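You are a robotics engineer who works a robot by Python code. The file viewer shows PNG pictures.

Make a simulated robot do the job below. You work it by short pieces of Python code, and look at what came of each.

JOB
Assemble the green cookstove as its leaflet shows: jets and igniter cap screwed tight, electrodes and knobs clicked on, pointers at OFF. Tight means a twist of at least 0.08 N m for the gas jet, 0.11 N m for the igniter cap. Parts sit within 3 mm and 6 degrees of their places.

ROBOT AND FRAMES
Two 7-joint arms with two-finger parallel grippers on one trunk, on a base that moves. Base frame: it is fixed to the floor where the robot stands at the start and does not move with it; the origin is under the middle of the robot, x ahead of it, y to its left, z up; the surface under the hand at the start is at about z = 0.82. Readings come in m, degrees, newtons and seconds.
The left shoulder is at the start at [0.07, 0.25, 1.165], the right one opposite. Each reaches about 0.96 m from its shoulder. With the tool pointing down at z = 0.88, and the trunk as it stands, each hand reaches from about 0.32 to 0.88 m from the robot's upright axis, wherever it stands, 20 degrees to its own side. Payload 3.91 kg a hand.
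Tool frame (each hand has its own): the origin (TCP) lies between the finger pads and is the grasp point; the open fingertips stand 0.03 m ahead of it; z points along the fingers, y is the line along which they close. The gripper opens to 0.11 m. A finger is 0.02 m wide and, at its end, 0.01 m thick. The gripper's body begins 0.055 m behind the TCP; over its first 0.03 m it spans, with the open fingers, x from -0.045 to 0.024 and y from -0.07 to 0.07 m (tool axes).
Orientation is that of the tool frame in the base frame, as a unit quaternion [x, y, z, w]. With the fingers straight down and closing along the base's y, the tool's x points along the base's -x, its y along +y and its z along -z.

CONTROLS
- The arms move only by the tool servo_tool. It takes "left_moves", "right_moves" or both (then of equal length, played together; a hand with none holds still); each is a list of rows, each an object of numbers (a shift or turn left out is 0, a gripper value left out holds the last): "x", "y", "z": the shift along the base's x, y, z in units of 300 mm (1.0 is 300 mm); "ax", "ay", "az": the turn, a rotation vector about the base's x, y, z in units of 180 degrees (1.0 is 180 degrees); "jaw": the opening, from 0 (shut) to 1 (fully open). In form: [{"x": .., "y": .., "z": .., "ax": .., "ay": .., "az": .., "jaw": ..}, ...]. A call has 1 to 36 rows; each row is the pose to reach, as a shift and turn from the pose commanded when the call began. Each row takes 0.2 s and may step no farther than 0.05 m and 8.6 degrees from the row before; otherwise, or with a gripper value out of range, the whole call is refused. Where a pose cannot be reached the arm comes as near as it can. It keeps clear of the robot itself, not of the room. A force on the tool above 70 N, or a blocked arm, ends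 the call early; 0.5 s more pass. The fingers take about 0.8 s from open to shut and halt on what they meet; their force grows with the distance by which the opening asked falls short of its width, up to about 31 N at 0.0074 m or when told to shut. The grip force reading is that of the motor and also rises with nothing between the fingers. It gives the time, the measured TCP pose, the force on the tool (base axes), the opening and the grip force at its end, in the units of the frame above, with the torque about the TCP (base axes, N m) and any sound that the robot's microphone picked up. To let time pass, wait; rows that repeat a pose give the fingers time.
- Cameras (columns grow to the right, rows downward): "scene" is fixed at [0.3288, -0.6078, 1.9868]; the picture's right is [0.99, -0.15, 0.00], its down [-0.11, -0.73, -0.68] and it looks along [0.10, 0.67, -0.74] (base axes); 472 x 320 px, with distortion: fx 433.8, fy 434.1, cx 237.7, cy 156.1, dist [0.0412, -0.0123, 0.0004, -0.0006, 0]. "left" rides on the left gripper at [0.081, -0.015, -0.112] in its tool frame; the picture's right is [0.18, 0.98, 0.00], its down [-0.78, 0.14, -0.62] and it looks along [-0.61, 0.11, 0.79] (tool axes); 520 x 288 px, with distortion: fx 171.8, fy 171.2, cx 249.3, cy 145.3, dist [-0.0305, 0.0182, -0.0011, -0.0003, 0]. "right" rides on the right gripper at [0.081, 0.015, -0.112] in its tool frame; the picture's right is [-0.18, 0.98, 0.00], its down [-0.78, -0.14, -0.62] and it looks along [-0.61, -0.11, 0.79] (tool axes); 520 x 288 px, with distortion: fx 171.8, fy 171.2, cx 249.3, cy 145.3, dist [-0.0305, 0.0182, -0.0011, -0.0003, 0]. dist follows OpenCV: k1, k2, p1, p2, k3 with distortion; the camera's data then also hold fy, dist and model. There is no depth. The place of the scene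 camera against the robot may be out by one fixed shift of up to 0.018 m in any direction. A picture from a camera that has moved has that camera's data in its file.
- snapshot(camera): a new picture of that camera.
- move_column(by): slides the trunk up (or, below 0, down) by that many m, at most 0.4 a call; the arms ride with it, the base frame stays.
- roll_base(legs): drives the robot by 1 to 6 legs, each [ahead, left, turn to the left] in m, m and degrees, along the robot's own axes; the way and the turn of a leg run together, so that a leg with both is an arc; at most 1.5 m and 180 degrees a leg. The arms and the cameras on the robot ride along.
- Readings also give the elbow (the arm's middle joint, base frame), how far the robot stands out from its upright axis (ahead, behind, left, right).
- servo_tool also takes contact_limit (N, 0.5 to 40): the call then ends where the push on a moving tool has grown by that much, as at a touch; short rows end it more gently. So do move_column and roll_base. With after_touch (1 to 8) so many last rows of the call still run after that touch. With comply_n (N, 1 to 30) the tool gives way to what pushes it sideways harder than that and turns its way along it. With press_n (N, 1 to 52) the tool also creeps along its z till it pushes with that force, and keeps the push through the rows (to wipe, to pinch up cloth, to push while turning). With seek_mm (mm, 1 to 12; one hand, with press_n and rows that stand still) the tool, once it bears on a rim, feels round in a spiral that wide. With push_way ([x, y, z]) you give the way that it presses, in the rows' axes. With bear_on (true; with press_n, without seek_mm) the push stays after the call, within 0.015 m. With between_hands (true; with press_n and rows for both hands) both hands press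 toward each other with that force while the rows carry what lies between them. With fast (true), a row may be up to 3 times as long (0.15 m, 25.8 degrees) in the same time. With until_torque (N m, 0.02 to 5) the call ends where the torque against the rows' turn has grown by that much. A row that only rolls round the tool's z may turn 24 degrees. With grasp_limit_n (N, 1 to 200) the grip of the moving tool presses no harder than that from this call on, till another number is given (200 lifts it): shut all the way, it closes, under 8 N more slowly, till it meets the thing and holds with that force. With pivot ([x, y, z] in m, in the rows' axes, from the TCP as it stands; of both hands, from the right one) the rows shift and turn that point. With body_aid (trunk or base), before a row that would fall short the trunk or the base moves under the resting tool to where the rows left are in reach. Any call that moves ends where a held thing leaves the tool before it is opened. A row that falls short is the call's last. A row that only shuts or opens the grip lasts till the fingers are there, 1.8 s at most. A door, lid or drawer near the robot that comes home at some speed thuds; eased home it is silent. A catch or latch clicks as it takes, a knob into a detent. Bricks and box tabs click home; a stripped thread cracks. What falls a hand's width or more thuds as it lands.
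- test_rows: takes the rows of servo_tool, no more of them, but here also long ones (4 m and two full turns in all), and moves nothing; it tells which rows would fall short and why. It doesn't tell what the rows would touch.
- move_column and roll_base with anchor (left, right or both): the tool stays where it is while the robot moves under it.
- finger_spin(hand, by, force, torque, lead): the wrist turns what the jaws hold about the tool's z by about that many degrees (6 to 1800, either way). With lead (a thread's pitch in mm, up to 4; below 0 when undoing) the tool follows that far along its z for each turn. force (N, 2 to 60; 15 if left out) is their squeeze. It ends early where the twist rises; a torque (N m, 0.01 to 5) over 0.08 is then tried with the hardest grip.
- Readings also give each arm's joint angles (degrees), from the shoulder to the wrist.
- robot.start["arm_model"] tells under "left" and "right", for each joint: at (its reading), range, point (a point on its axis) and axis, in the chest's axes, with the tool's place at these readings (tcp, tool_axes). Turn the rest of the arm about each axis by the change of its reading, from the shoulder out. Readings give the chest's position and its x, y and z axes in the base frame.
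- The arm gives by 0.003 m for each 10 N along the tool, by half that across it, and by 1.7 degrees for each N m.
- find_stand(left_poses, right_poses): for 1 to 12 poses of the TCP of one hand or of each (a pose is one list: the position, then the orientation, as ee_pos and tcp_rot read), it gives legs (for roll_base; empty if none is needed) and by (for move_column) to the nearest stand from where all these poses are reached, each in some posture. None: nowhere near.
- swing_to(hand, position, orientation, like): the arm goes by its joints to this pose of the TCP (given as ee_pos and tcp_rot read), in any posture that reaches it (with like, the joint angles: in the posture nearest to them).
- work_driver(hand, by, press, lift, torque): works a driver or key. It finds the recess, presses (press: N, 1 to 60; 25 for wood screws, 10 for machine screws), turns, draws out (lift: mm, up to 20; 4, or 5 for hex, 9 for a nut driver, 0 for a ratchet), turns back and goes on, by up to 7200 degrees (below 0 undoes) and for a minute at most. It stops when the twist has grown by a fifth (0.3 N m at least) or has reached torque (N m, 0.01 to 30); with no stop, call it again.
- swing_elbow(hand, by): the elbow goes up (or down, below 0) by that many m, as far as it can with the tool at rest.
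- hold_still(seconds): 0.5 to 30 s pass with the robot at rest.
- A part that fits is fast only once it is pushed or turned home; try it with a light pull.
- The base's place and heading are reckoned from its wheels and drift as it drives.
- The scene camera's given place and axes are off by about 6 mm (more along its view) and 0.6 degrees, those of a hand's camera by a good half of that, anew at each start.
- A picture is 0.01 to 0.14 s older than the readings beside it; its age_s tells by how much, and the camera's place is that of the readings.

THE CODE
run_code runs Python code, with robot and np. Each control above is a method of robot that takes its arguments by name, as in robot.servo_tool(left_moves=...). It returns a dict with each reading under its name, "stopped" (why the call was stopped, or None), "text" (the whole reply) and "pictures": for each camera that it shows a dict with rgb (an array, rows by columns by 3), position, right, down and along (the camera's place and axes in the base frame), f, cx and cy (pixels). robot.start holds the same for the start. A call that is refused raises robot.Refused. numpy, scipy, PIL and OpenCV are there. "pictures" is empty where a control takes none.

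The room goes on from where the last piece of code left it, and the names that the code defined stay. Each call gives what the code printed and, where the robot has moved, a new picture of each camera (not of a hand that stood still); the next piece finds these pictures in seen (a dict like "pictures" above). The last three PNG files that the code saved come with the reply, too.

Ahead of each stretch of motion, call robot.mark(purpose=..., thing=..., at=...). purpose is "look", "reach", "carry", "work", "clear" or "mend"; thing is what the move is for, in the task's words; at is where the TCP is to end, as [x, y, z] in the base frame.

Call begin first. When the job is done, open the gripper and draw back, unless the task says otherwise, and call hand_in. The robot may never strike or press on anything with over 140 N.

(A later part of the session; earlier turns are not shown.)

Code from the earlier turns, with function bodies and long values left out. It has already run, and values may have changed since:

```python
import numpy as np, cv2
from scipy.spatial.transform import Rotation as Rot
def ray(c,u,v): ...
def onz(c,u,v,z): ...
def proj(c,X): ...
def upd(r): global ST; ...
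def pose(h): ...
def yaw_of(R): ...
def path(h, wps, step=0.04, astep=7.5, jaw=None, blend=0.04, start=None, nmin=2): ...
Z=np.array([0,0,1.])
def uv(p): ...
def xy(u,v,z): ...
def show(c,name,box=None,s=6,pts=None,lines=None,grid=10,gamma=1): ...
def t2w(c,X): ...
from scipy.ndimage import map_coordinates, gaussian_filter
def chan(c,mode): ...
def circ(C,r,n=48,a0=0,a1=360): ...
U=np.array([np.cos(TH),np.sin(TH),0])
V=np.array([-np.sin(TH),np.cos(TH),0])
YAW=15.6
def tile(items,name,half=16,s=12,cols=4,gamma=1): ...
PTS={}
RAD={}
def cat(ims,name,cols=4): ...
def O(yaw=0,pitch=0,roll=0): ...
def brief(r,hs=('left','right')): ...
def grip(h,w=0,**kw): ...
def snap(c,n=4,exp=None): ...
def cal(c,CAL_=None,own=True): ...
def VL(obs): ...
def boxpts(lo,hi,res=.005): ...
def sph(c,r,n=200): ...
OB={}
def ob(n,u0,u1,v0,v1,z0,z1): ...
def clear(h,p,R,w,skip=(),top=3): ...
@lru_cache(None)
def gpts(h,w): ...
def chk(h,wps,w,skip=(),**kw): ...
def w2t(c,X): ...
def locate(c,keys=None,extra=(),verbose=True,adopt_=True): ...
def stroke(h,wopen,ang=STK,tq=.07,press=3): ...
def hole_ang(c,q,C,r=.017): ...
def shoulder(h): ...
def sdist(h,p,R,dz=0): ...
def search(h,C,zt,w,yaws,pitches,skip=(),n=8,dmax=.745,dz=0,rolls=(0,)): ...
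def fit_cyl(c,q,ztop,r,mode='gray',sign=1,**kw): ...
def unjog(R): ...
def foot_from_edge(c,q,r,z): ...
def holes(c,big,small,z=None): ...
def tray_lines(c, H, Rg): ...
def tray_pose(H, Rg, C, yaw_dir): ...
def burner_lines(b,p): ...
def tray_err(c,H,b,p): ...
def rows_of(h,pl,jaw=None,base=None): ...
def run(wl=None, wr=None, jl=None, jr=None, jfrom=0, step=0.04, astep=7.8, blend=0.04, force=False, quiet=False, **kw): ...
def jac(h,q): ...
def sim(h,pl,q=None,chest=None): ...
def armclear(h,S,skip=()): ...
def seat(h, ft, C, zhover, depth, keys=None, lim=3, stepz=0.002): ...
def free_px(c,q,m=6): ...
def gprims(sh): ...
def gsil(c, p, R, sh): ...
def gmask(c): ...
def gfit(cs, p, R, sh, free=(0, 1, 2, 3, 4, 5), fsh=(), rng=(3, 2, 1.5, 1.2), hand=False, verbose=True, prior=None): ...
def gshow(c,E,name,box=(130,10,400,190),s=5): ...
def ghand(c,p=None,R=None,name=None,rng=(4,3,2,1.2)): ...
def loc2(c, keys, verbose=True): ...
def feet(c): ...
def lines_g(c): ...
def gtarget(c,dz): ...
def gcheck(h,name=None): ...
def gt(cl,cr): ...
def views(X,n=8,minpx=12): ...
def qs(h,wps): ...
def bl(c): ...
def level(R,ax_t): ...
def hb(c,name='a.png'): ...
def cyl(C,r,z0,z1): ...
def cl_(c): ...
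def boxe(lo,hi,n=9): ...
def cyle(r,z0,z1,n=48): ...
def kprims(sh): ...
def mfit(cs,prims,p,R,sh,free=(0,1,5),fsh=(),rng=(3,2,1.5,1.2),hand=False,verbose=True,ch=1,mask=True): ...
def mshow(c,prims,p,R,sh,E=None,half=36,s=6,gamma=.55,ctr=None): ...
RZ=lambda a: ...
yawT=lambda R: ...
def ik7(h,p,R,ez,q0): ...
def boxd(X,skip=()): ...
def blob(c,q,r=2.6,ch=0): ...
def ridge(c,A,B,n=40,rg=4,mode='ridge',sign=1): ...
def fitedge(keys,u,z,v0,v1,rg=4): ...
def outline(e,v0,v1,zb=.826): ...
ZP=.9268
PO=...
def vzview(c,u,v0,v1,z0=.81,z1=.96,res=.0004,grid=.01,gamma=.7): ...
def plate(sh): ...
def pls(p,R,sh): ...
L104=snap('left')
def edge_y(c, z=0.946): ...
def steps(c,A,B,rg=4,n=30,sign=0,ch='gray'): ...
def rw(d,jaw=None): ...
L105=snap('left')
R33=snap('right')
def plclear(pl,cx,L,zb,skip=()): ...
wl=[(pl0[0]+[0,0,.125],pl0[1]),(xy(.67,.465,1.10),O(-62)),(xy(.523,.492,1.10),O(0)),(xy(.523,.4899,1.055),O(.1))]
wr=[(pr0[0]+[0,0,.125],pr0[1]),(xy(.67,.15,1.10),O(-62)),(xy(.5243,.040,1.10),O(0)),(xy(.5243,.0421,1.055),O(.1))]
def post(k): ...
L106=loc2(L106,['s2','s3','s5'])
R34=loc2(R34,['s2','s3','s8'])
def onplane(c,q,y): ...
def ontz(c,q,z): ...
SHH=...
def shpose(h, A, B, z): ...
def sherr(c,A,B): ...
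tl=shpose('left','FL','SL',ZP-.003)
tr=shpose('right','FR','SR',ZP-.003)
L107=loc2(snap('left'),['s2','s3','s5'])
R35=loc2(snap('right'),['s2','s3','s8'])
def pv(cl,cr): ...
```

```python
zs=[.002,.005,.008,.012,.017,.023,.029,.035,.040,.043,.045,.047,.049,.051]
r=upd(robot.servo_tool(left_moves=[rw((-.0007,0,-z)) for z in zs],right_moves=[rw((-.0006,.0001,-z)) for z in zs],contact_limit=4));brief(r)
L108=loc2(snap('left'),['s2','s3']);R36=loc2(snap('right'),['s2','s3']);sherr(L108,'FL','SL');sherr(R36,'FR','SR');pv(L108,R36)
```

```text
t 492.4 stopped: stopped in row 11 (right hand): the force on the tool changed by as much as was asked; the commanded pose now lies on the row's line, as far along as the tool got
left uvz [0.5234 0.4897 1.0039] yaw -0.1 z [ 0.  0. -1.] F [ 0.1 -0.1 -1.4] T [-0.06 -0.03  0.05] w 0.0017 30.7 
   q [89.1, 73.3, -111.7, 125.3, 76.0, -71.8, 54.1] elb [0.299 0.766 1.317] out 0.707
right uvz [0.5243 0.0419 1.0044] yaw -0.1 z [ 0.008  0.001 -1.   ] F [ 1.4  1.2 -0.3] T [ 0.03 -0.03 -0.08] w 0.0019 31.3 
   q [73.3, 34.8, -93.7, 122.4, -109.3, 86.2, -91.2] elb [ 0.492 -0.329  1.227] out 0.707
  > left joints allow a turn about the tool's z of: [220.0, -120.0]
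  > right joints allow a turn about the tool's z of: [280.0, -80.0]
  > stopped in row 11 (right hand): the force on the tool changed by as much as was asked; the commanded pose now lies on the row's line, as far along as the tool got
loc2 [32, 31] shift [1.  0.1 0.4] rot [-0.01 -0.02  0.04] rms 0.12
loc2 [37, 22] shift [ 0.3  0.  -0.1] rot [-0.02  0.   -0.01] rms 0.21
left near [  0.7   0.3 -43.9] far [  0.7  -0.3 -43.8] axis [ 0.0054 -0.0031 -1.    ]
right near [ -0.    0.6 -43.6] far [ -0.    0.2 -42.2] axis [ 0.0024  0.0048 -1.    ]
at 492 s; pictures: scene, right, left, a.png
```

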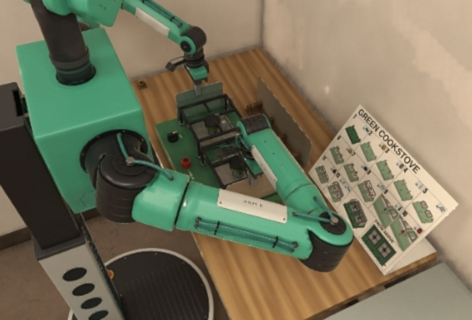

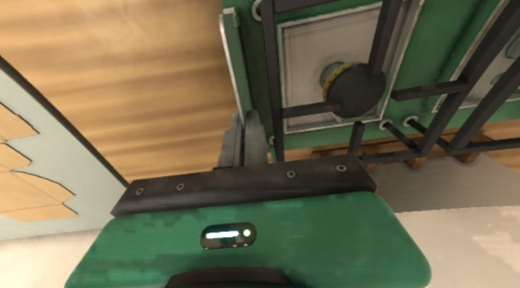

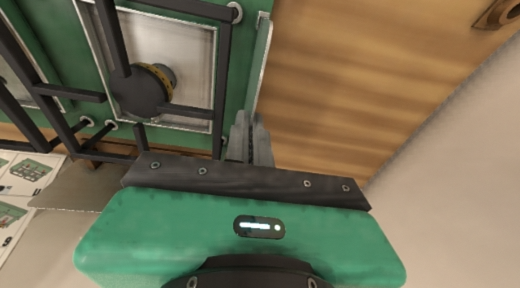

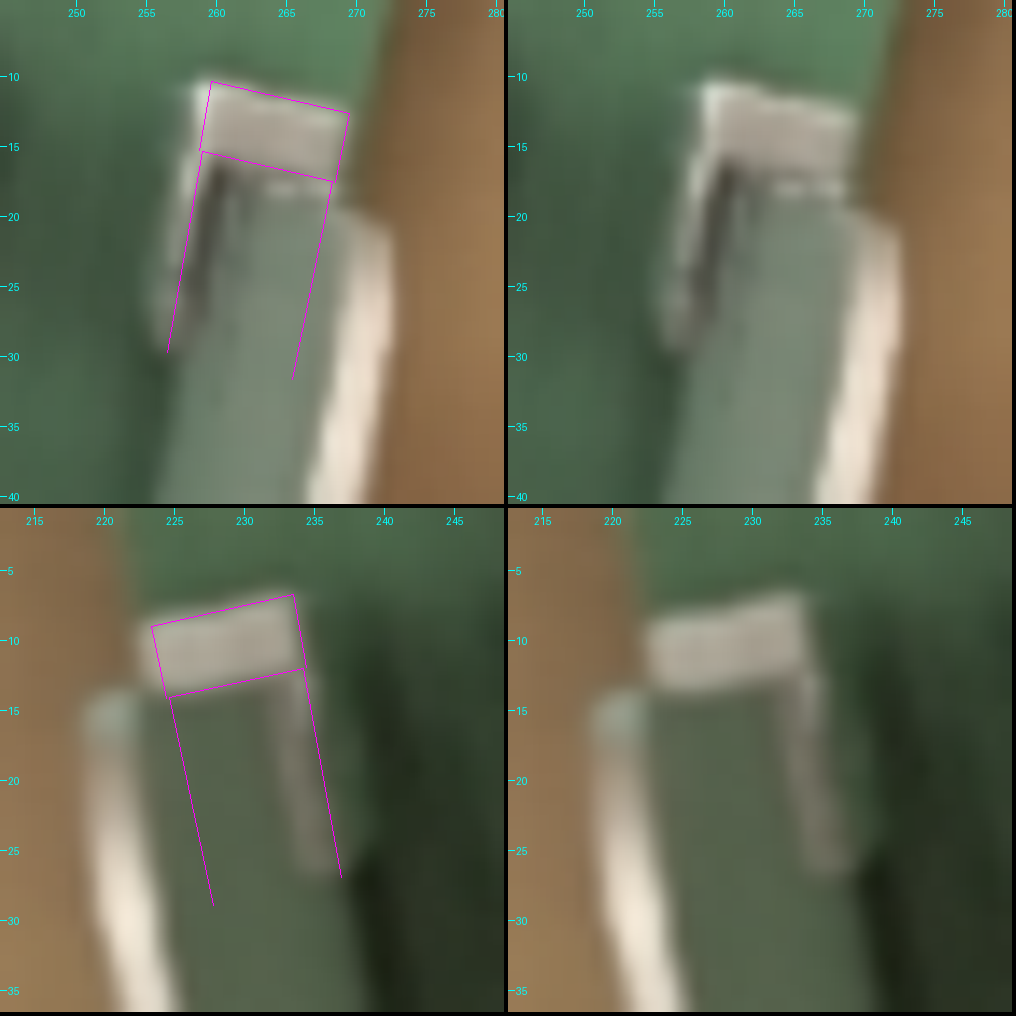

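```python
robot.mark(purpose='work',thing='side windshields',at=[float(x) for x in pose('left')[0]-[0,0,.002]])
r=upd(robot.servo_tool(left_moves=[rw((0,0,0))]*4,right_moves=[rw((0,0,0))]*4,press_n=6));brief(r)
L109=loc2(snap('left'),['s2','s3']);R37=loc2(snap('right'),['s2','s3']);sherr(L109,'FL','SL');sherr(R37,'FR','SR')
show(L109,'a.png',s=3,grid=20,gamma=.8);show(R37,'b.png',s=3,grid=20,gamma=.8)
```

```text
t 493.4 stopped: None
left uvz [0.5233 0.4892 1.0036] yaw -0.1 z [ 0.001  0.004 -1.   ] F [-0.1 -1.1  5.7] T [-0.05 -0.05 -0.01] w 0.0017 30.7 
   q [89.0, 73.1, -111.7, 125.2, 75.8, -71.8, 54.3] elb [0.3   0.763 1.315] out 0.706
right uvz [0.5245 0.0413 1.0041] yaw -0.1 z [ 0.003  0.006 -1.   ] F [4.2 1.4 5. ] T [ 0.14  0.15 -0.09] w 0.0019 31.0 
   q [73.2, 35.0, -93.6, 122.3, -109.1, 86.0, -91.5] elb [ 0.491 -0.328  1.226] out 0.706
  > left joints allow a turn about the tool's z of: [220.0, -120.0]
  > right joints allow a turn about the tool's z of: [280.0, -80.0]
loc2 [20, 35] shift [1.  0.4 0.3] rot [-0.   -0.02  0.03] rms 0.16
loc2 [32, 19] shift [ 0.4 -0.   0.1] rot [ 0.   -0.01 -0.02] rms 0.18
left near [  0.5   0.3 -44.1] far [  0.5  -0.2 -43.8] axis [ 0.0064 -0.     -1.    ]
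right near [  0.1   0.4 -43.7] far [  0.1  -0.  -43.1] axis [-0.002   0.0083 -1.    ]
at 493 s; pictures: scene, a.png, b.png
```

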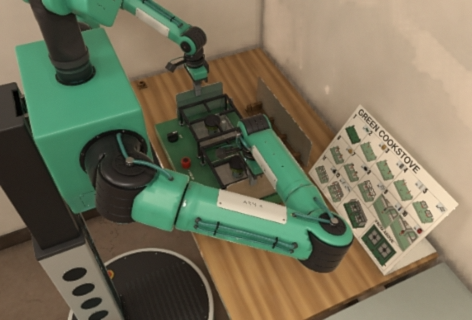

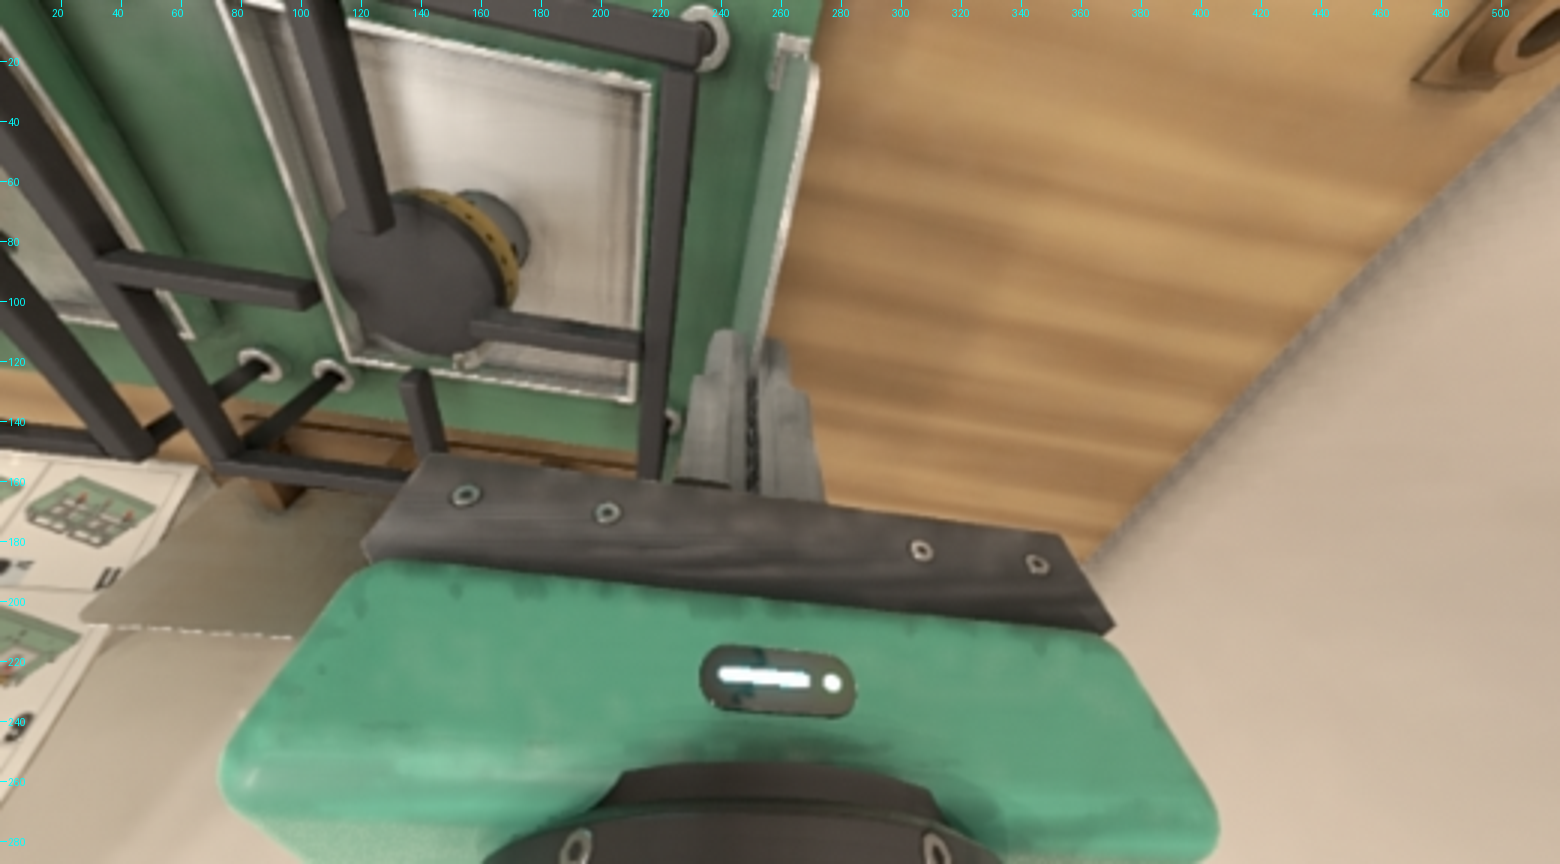

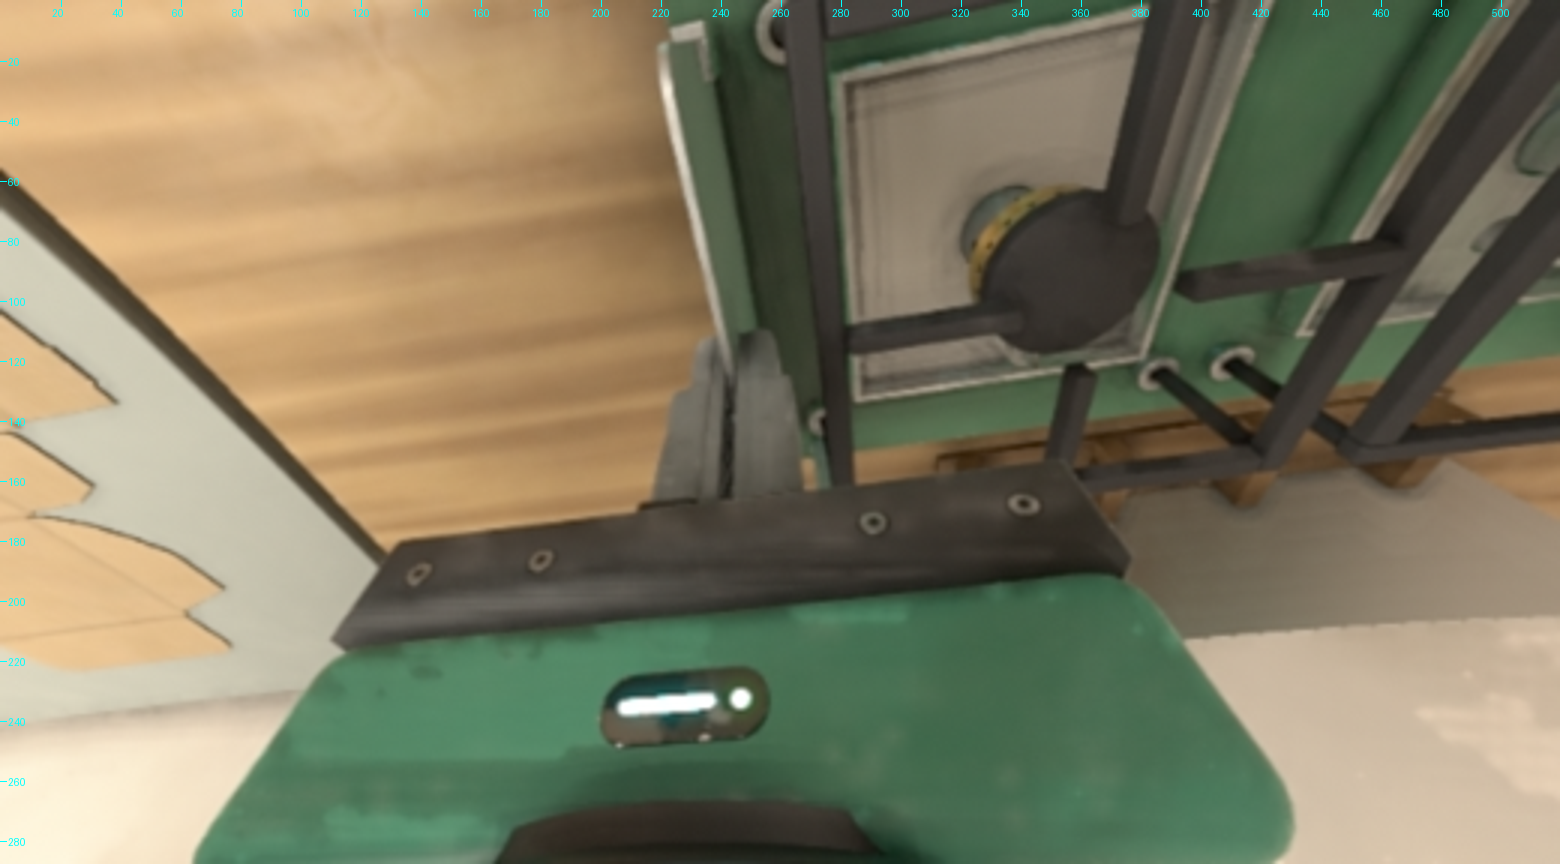

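```python
for k in('L104','L105'): globals()[k]=loc2(globals()[k],['s1']) if False else globals()[k]
def fitpost(c,k,rg=2.0):
    # pixel shift of a post's bright top against the model
    best=None;img=chan(c,'r');d=dict(FL=U,SL=-U,BL=-V,FR=U,SR=-U,BR=V)[k];n=np.cross(Z,d);P=PO[k]
    on=np.array([P-d*a+n*b for a in np.linspace(.0005,.0031,4) for b in np.linspace(-.004,.004,7)]+[P+d*a+n*b for a in np.linspace(.001,.010,8) for b in(-.0043,.0043)])
    off=np.array([P+d*a+n*b for a in np.linspace(.001,.003,2) for b in np.linspace(-.002,.002,5)]+[P-d*.0048+n*b for b in np.linspace(-.004,.004,7)]+[P+d*a+n*b for a in np.linspace(-.003,.010,8) for b in(-.006,.006)])
    f=lambda q:map_coordinates(img,[q[:,1],q[:,0]],order=1).mean()
    S=[(f(proj(c,on+xy(a,b,0)))-f(proj(c,off+xy(a,b,0))),a,b) for a in np.arange(-.003,.0031,.0002) for b in np.arange(-.003,.0031,.0002)]
    s,a,b=max(S);return np.array([a,b]),s
zb=.8252
for k in('L103','L104','L105'):
    c=cal(globals()[k]);sh=np.mean([fitpost(c,p)[0] for p in('SL','BL')],0);out=[]
    for za,zb_ in((.93,.91),(.905,.88),(.875,.845)):
        uu=lambda z:.7863+(.946-z)*.047-.00125
        q,s,g=steps(c,xy(uu(za),.525,za),xy(uu(zb_),.525,zb_),rg=4,n=12);out.append(((uv(onz(c,*q,(za+zb_)/2))[1]-sh[1]).round(4),g))
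    for va,vb in((.51,.49),(.465,.43)):
        q,s,g=steps(c,xy(.7905,va,zb),xy(.7905,vb,zb),rg=4);out.append(((uv(onz(c,*q,zb))[0]-sh[0]).round(4),g))
    q=ridge(c,xy(.7863,.50,.946),xy(.7863,.40,.946));X=np.array([uv(onz(c,*x,.946)) for x in q])
    print(k,'post shift',sh,[fitpost(c,p) for p in('SL','BL')],out,'top u',(X[:,0].mean()-sh[0]).round(4))
c=cal(L104);Rr=Rot.from_rotvec(V*np.arctan2(.7863-.792,.1208))*RZ(90)
show(c,'a.png',(90,10,380,130),5,lines=pls(xy(.792,.325,zb),Rr,[.2,.1208,.00125,.012])+post('SL')+post('BL'),gamma=.7)
```

```text
L103 post shift [-0.001  -0.0002] [(array([-0.001 , -0.0002]), np.float64(83.98454617149552)), (array([-0.001 , -0.0002]), np.float64(94.62635349535795))] [(np.float64(0.5264), 10.3), (np.float64(0.5267), 6.9), (np.float64(0.5272), 6.7), (np.float64(0.7856), 7.7), (np.float64(0.787), 6.3)] top u 0.7883
L104 post shift [-0.0004  0.0006] [(array([-0.0004,  0.0006]), np.float64(93.89306712149495)), (array([-0.0004,  0.0006]), np.float64(119.14621490131333))] [(np.float64(0.5266), 8.7), (np.float64(0.5267), 15.8), (np.float64(0.5264), 5.6), (np.float64(0.7857), 5.7), (np.float64(0.7875), 5.1)] top u 0.7873
L105 post shift [0. 0.] [(array([ 0.    , -0.0002]), np.float64(90.61462533455597)), (array([0.    , 0.0002]), np.float64(115.06353625799676))] [(np.float64(0.5265), 8.0), (np.float64(0.5267), 10.0), (np.float64(0.5267), 6.0), (np.float64(0.7853), 6.2), (np.float64(0.7872), 6.9)] top u 0.7868
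at 493 s; pictures: a.png
```

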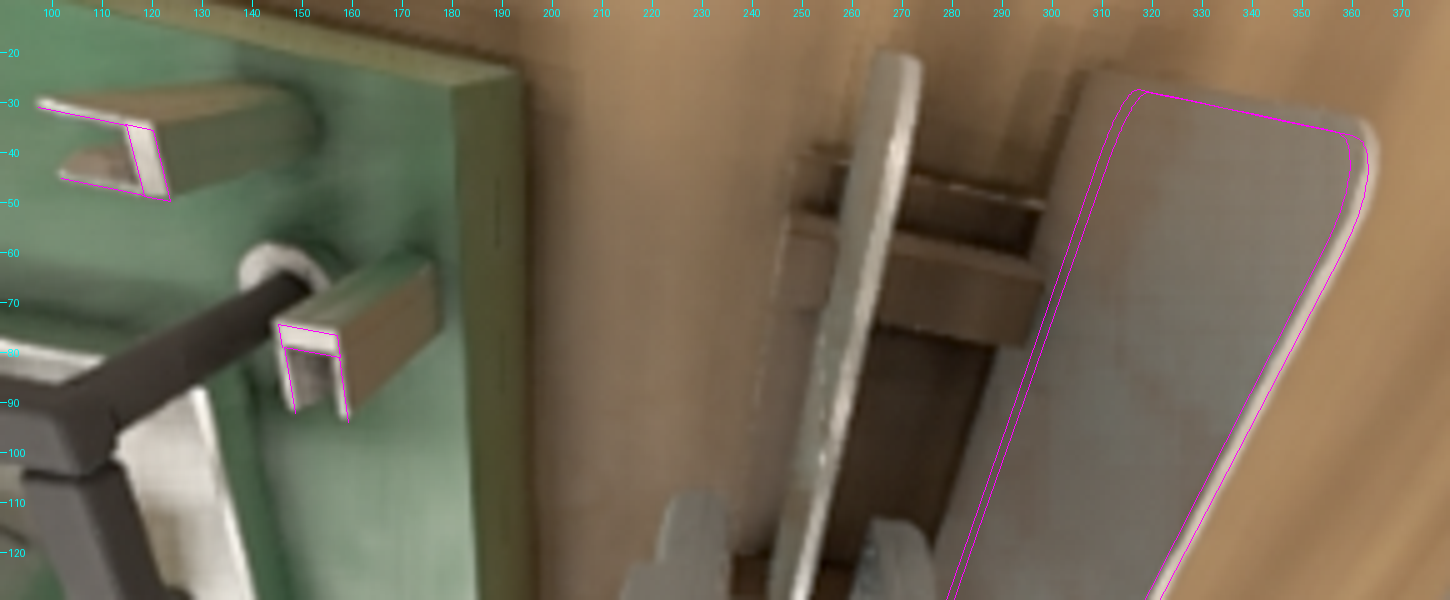

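```python
for k,vs in(('L104',((.51,.49),(.465,.43))),('L105',((.51,.49),(.465,.43))),('R32',((.31,.29),(.255,.22))),('R33',((.31,.29),(.255,.22))),('R29',((.30,.29),(.255,.22)))):
    c=cal(globals()[k]);o=[]
    for va,vb in vs:
        q,s,g=steps(c,xy(.7805,va,zb),xy(.7805,vb,zb),rg=3);o.append((uv(onz(c,*q,zb))[0].round(4),g))
    print(k,o)
Rr=Rot.from_rotvec(V*np.arctan2(.7868-.7818,.1208))*RZ(90);ln=pls(xy(.7818,.3266,zb),Rr,[.2,.1208,.00125,.012])
X=xy(.785,.127,.89)
tile([(cal(globals()[k]),X,dict(lines=ln)) for k in('L21','L14','L15','L17','L106','L109','L9','R14')],'a.png',half=48,s=4,gamma=.7)
tile([(cal(globals()[k]),X) for k in('L21','L14','L15','L17','L106','L109','L9','R14')],'b.png',half=48,s=4,gamma=.7)
```

```text
L104 [(np.float64(0.7811), 21.5), (np.float64(0.7811), 31.3)]
L105 [(np.float64(0.7811), 27.9), (np.float64(0.7811), 35.1)]
R32 [(np.float64(0.7808), 18.5), (np.float64(0.7817), 8.5)]
R33 [(np.float64(0.7808), 25.4), (np.float64(0.7814), 13.5)]
R29 [(np.float64(0.7808), 31.4), (np.float64(0.7812), 13.9)]
at 493 s; pictures: a.png, b.png
```

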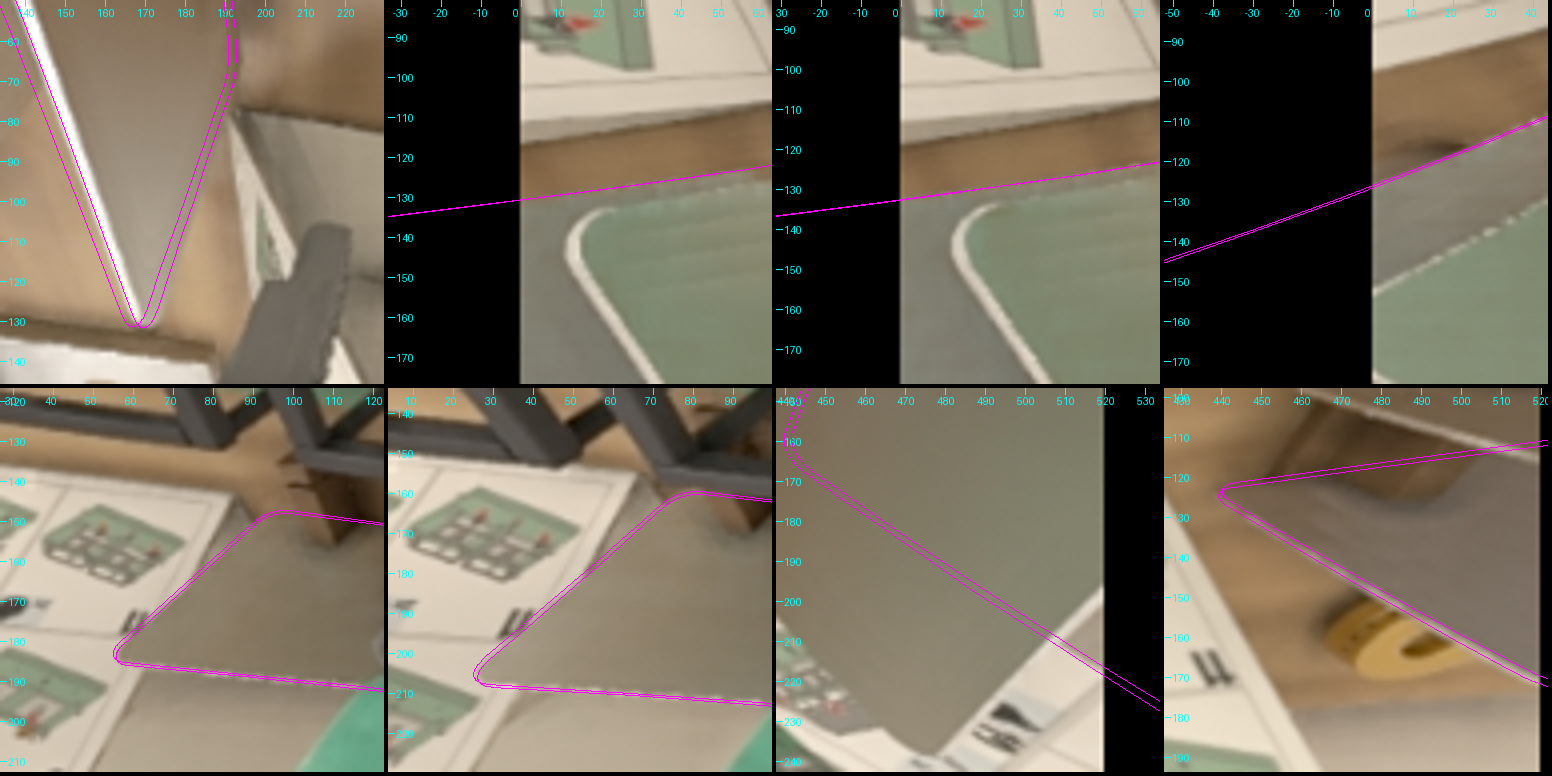

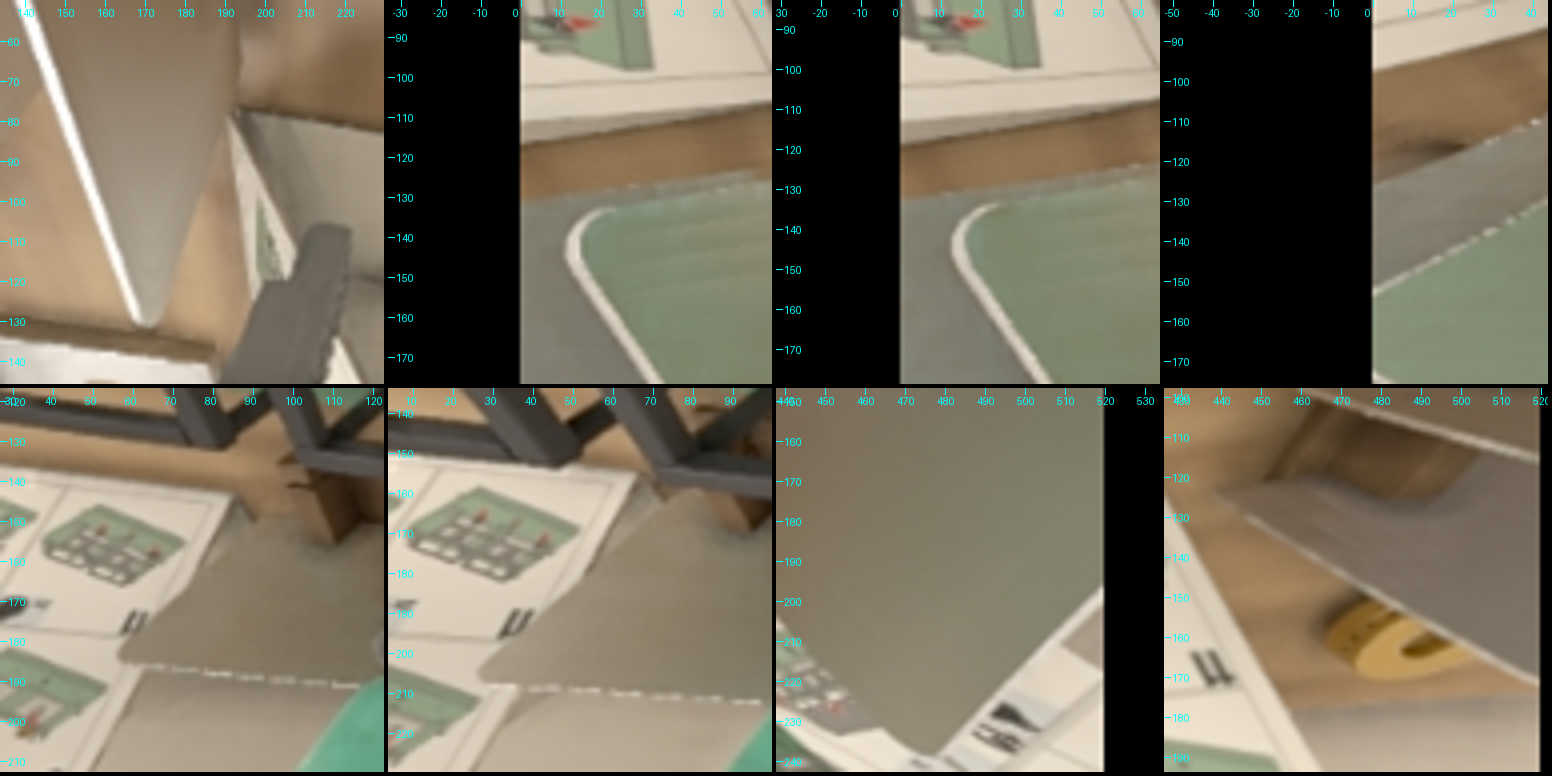

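```python
robot.mark(purpose='clear',thing='side windshields',at=[float(x) for x in pose('left')[0]+[0,0,.045]])
r=upd(robot.servo_tool(left_moves=[dict(jaw=.022/.11)],right_moves=[dict(jaw=.022/.11)]))
ob('shL',.44,.625,.487,.493,.8,.999);ob('shR',.44,.626,.039,.045,.8,.999)
pl0=pose('left');pr0=pose('right');gb=xy(.7828,.3266,.952)
wl=[(pl0[0]+[0,0,.055],pl0[1]),(xy(.66,.41,1.055),O(-48)),(xy(.785,.3266,1.02),O(-90)),(xy(.7845,.3266,.975),O(-90)),(gb,O(-90))]
wr=[(pr0[0]+[0,0,.06],pr0[1]),(xy(.46,-.20,1.07),O(0))]
n=max(len(path(h,w,.035,blend=.025)) for h,w in(('left',wl),('right',wr)))
pl=path('left',wl,.035,blend=.025,nmin=n);print([clear('left',p,R,.026)[0] for p,R in pl])
pl=path('right',wr,.035,blend=.025,nmin=n);print([clear('right',p,R,.026)[0] for p,R in pl])
robot.mark(purpose='reach',thing='back windshield',at=[float(x) for x in gb])
r=run(wl,wr,jl=.028,jfrom=4,step=.035,blend=.025)
L110=loc2(snap('left'),['s2','s3']);R38=snap('right')
print(edge_y(L110),uv(L110['tcp'][0]))
show(L110,'a.png',s=3,grid=20,gamma=.8,lines=[circ(PTS[k],RAD[k],24) for k in('s2','s3')]+post('BR'));show(R38,'b.png',s=3,grid=20,gamma=.8)
```

```text
[(0.0098, 'tips', 'shL'), (0.0213, 'tips', 'shL'), (0.0267, 'tips', 'shL'), (0.0261, 'tips', 'shL'), (0.0265, 'tips', 'shL'), (0.0317, 'tips', 'shL'), (0.0407, 'tips', 'shL'), (0.059, 'tips', 'shL'), (0.0624, 'tips', 'gL'), (0.0666, 'tips', 'gL'), (0.0771, 'tips', 'back'), (0.0606, 'tips', 'back'), (0.049, 'tips', 'back'), (0.0422, 'tips', 'back'), (0.0224, 'tips', 'back'), (0.0069, 'tips', 'back'), (0.0058, 'fing', 'back')]
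[(0.009, 'tips', 'shR'), (0.0095, 'tips', 'shR'), (0.0212, 'tips', 'shR'), (0.0302, 'tips', 'shR'), (0.0333, 'tips', 'shR'), (0.0395, 'tips', 'shR'), (0.0521, 'tips', 'shR'), (0.0675, 'tips', 'shR'), (0.0843, 'tips', 'shR'), (0.1018, 'tips', 'shR'), (0.1196, 'tips', 'shR'), (0.1377, 'tips', 'shR'), (0.1559, 'tips', 'shR'), (0.1742, 'tips', 'shR'), (0.1926, 'tips', 'shR'), (0.211, 'tips', 'shR'), (0.2192, 'fing', 'shR')]
t 499.3 stopped: None
left uvz [0.7824 0.3278 0.9485] yaw -90.0 z [ 0.001 -0.002 -1.   ] F [-0.1  0.4  0.9] T [ 0.03 -0.01 -0.02] w 0.0278 0.1 
   q [82.3, 28.9, -106.0, 73.2, 89.0, -68.9, -44.6] elb [0.522 0.562 1.271] out 0.509
right uvz [ 0.4591 -0.1998  1.0674] yaw 0.5 z [ 0.008  0.001 -1.   ] F [ 0.1  0.8 -1.3] T [-0.03 -0.    0.01] w 0.0218 0.0 
   q [75.3, 80.3, -88.3, 139.5, -102.0, 83.3, -120.4] elb [ 0.252 -0.508  1.306] out 0.509
  > left joints allow a turn about the tool's z of: [120.0, -210.0]
  > right joints allow a turn about the tool's z of: [290.0, -50.0]
loc2 [11, 28] shift [0.3 0.4 0.9] rot [0.   0.02 0.02] rms 0.37
(14, np.float64(3.85), np.float64(-0.25)) [0.7833 0.328  0.9485]
at 499 s; pictures: scene, right, left, a.png, b.png
```

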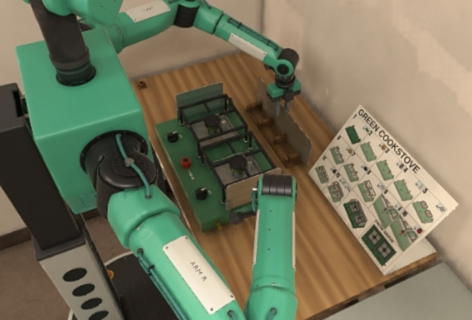

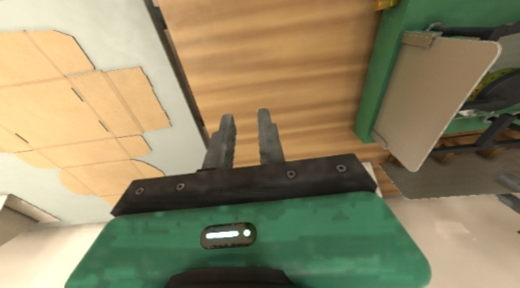

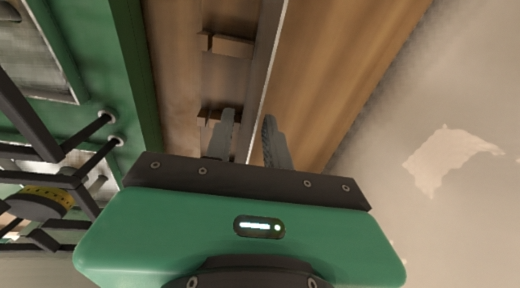

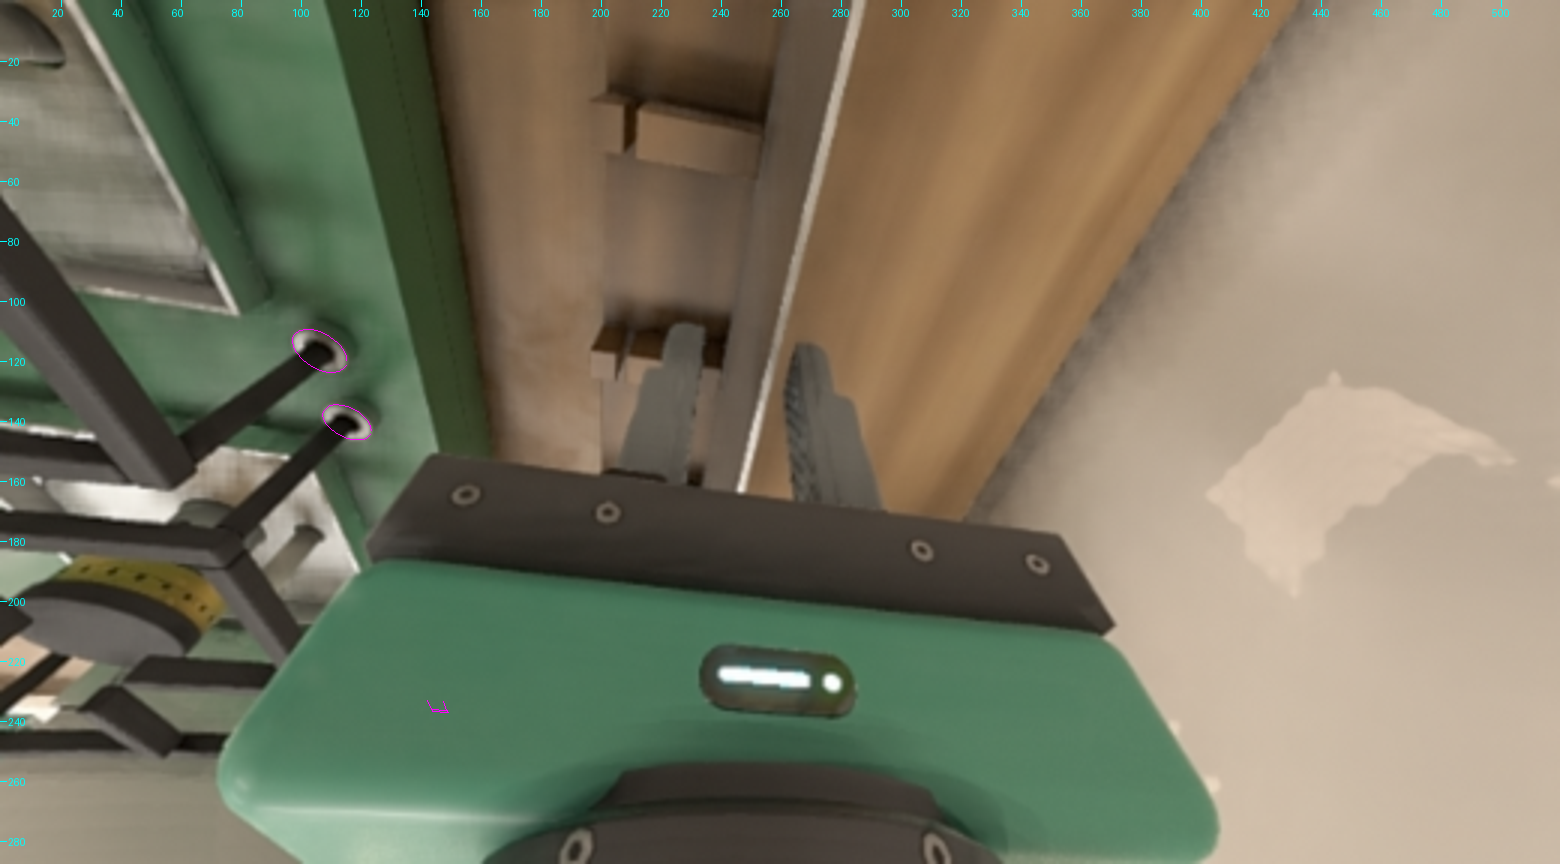

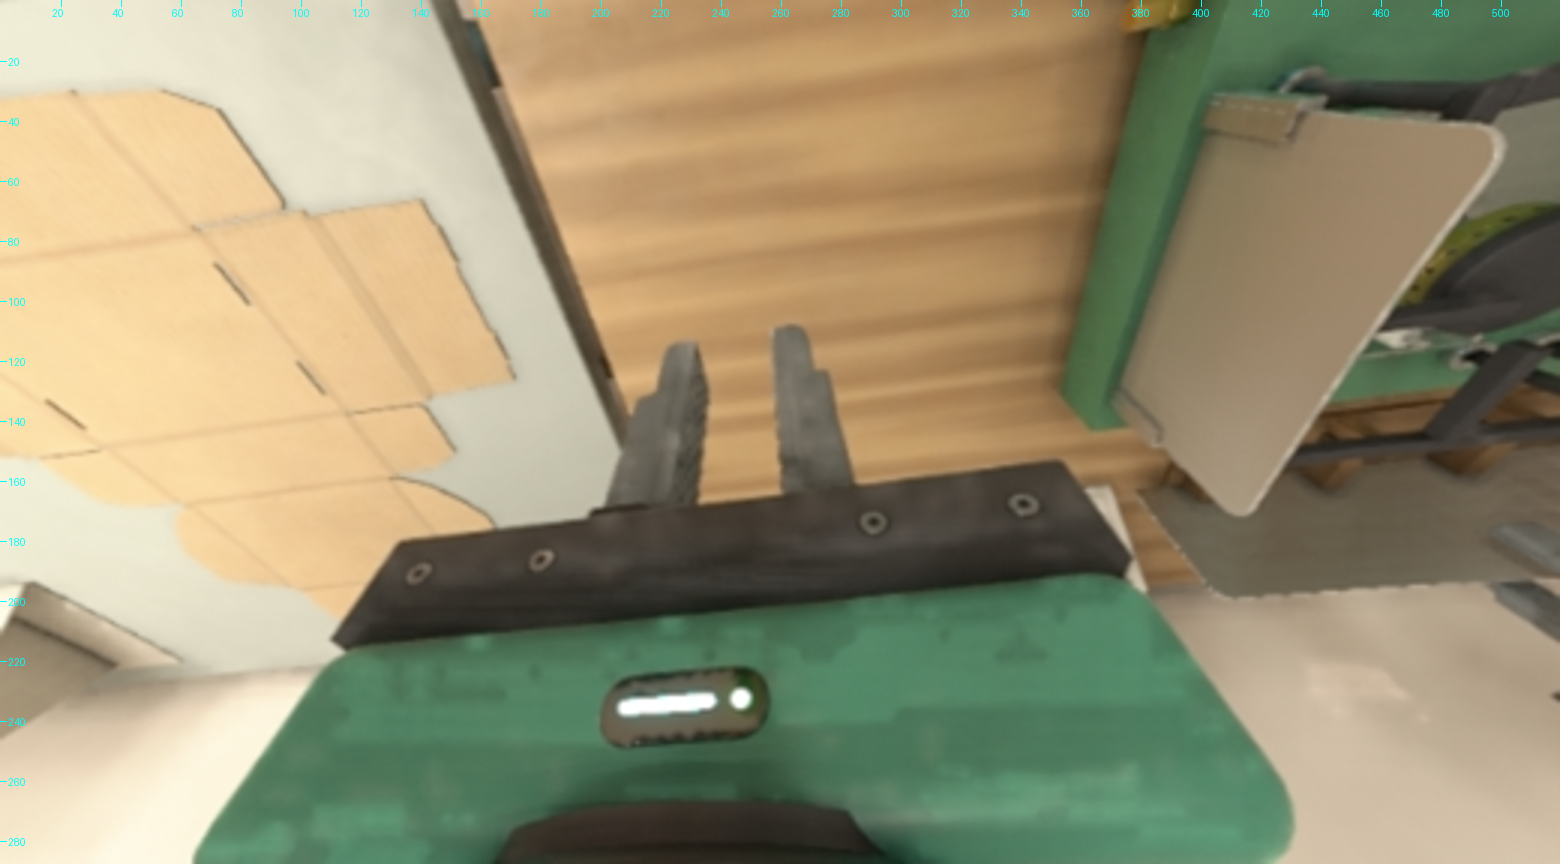

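```python
r=grip('left',0,grasp_limit_n=200)
cs=[loc2(snap('left'),['s2','s3'],verbose=(i==0)) for i in range(4)];L111=cs[-1]
for c in cs: print(uv(c['tcp'][0]),uv(c['tcp'][1].apply([0,0,1])).round(4),round(yaw_of(c['tcp'][1])-YAW,2))
c=L111;zt=c['tcp'][0][2]-.946
q=ridge(c,t2w(c,[.085,0,zt]),t2w(c,[.02,0,zt]),rg=5);X=np.array([ontz(c,x,zt) for x in q]);k=np.polyfit(X[:,0],X[:,1],1);print('top',len(q),k)
for xa,xb in((.085,.07),(.045,.015)):
    q,s,g=steps(c,t2w(c,[xa,-.0011,zt+.1208]),t2w(c,[xb,-.0011,zt+.1208]),rg=3);print('bot',(ontz(c,q,zt+.1208)[:2]*1e3).round(2),g)
cat([show(c,None,(90,100,135,155),14,gamma=.7,lines=[circ(PTS[k],RAD[k],32) for k in('s2','s3')]),show(c,None,(220,0,300,150),5,gamma=.7)],'a.png',2)
```

```text
t 499.9 stopped: None
left uvz [0.7822 0.3275 0.9487] yaw -89.9 z [-0.002 -0.004 -1.   ] F [-0.8  0.1  0.3] T [-0.    0.09  0.02] w 0.0017 31.0 
   q [82.3, 28.8, -105.9, 73.0, 89.2, -69.1, -44.7] elb [0.523 0.564 1.271] out 0.508
  > left joints allow a turn about the tool's z of: [120.0, -210.0]
loc2 [16, 27] shift [0.5 1.1 0.2] rot [0.01 0.01 0.  ] rms 0.32
[0.7835 0.3283 0.9492] [-0.0015 -0.0025 -1.    ] -89.9
[0.7839 0.3286 0.9497] [-0.0014 -0.0017 -1.    ] -89.89
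[0.784  0.3287 0.9498] [-0.0013 -0.0014 -1.    ] -89.9
[0.7841 0.3288 0.9499] [-0.0013 -0.0012 -1.    ] -89.9
top 35 [-0.0001  0.0001]
bot [77.54 -1.67] 20.8
bot [30.22 -0.71] 6.9
at 500 s; pictures: scene, left, a.png
```

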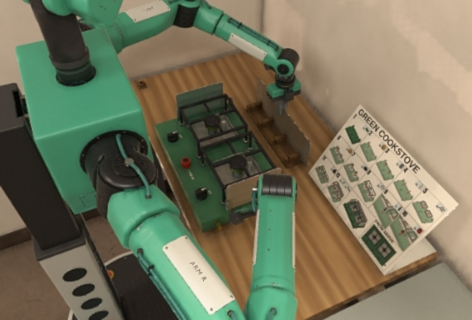

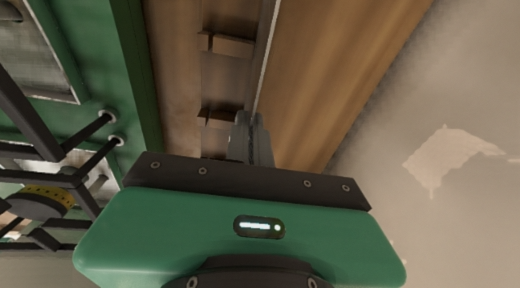

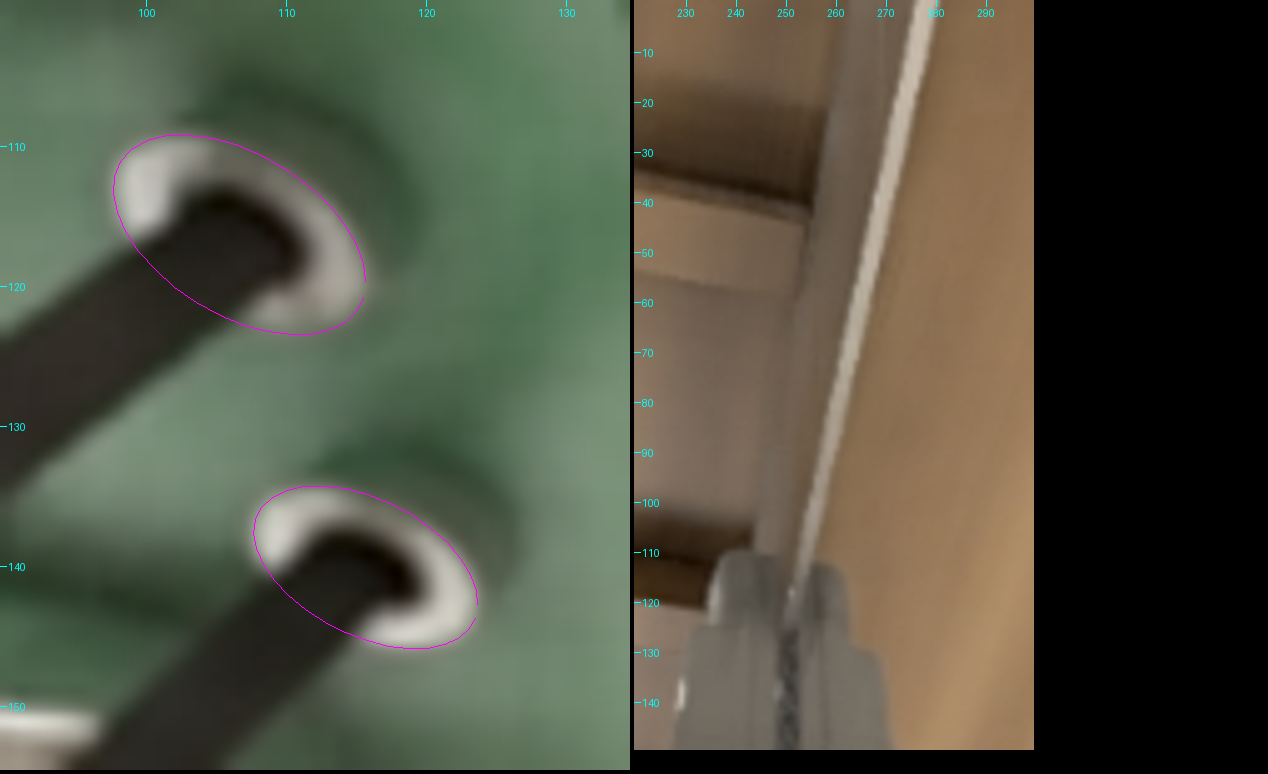

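```python
OB.pop('back',None);c=L111
b=w2t(c,xy(.783,.3266,.8252));b[1]=-.0003;ax=c['tcp'][1].inv().apply([0,0,-1]);ax[1]=-.002;SHH['left']=(b,ax);print(b,ax)
tb=shpose('left','BL','BR',ZP+.008);p0,R0=pose('left');print(uv(tb[0]),yaw_of(tb[1])-YAW)
wl=[(p0+[0,0,.065],R0),(xy(.70,.275,1.078),tb[1]),(tb[0]+xy(.002,0,.02),tb[1]),tb]
pl=path('left',wl,.035,blend=.02);print(plclear(pl,b[0],.2,b[2],('rack',)));print([uv(p).round(4).tolist() for p,R in pl])
robot.mark(purpose='carry',thing='back windshield',at=[float(x) for x in tb[0]])
r=run(wl,step=.035,blend=.02)
L112=loc2(snap('left'),['s2','s3']);R39=snap('right');S33=snap('scene');sherr(L112,'BL','BR')
show(L112,'a.png',s=3,grid=20,gamma=.8,lines=[circ(PTS[k],RAD[k],24) for k in('s2','s3','s6','s7')]+post('BR'));show(R39,'b.png',(340,90,520,230),8,gamma=.8,lines=post('BR')+post('SR'))
```

```text
[-0.002  -0.0003  0.1247] [ 0.0012 -0.002   1.    ]
[0.6439 0.2682 1.0595] -89.87130246532614
[(0.0206, 'leaf1'), (0.0232, 'leaf2'), (0.0327, 'leaf2'), (0.0586, 'leaf2'), (0.0751, 'pBL'), (0.056, 'pBL'), (0.0349, 'pBL'), (0.0201, 'gR'), (0.0086, 'pBL')]
[[0.7841, 0.3288, 0.9677], [0.7839, 0.3286, 0.9997], [0.7718, 0.3209, 1.024], [0.7489, 0.3063, 1.0413], [0.726, 0.2916, 1.0585], [0.7022, 0.278, 1.0742], [0.6723, 0.2715, 1.0788], [0.6458, 0.2683, 1.0735], [0.6439, 0.2682, 1.0595]]
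t 502.3 stopped: None
left uvz [0.6433 0.2682 1.0588] yaw -89.8 z [ 0.  0. -1.] F [-0.3 -0.6 -2.5] T [0.02 0.03 0.02] w 0.0017 31.0 
   q [93.0, 35.5, -105.5, 106.7, 88.1, -76.1, -18.8] elb [0.501 0.6   1.341] out 0.542
  > left joints allow a turn about the tool's z of: [150.0, -190.0]
loc2 [11, 23] shift [ 0.3 -0.2  0.1] rot [-0.01 -0.01  0.01] rms 0.19
left near [-0.1 -0.4  7.6] far [-0.1 -0.4  7.4] axis [-0.0004  0.0018 -1.    ]
at 502 s; pictures: scene, left, a.png, b.png
```

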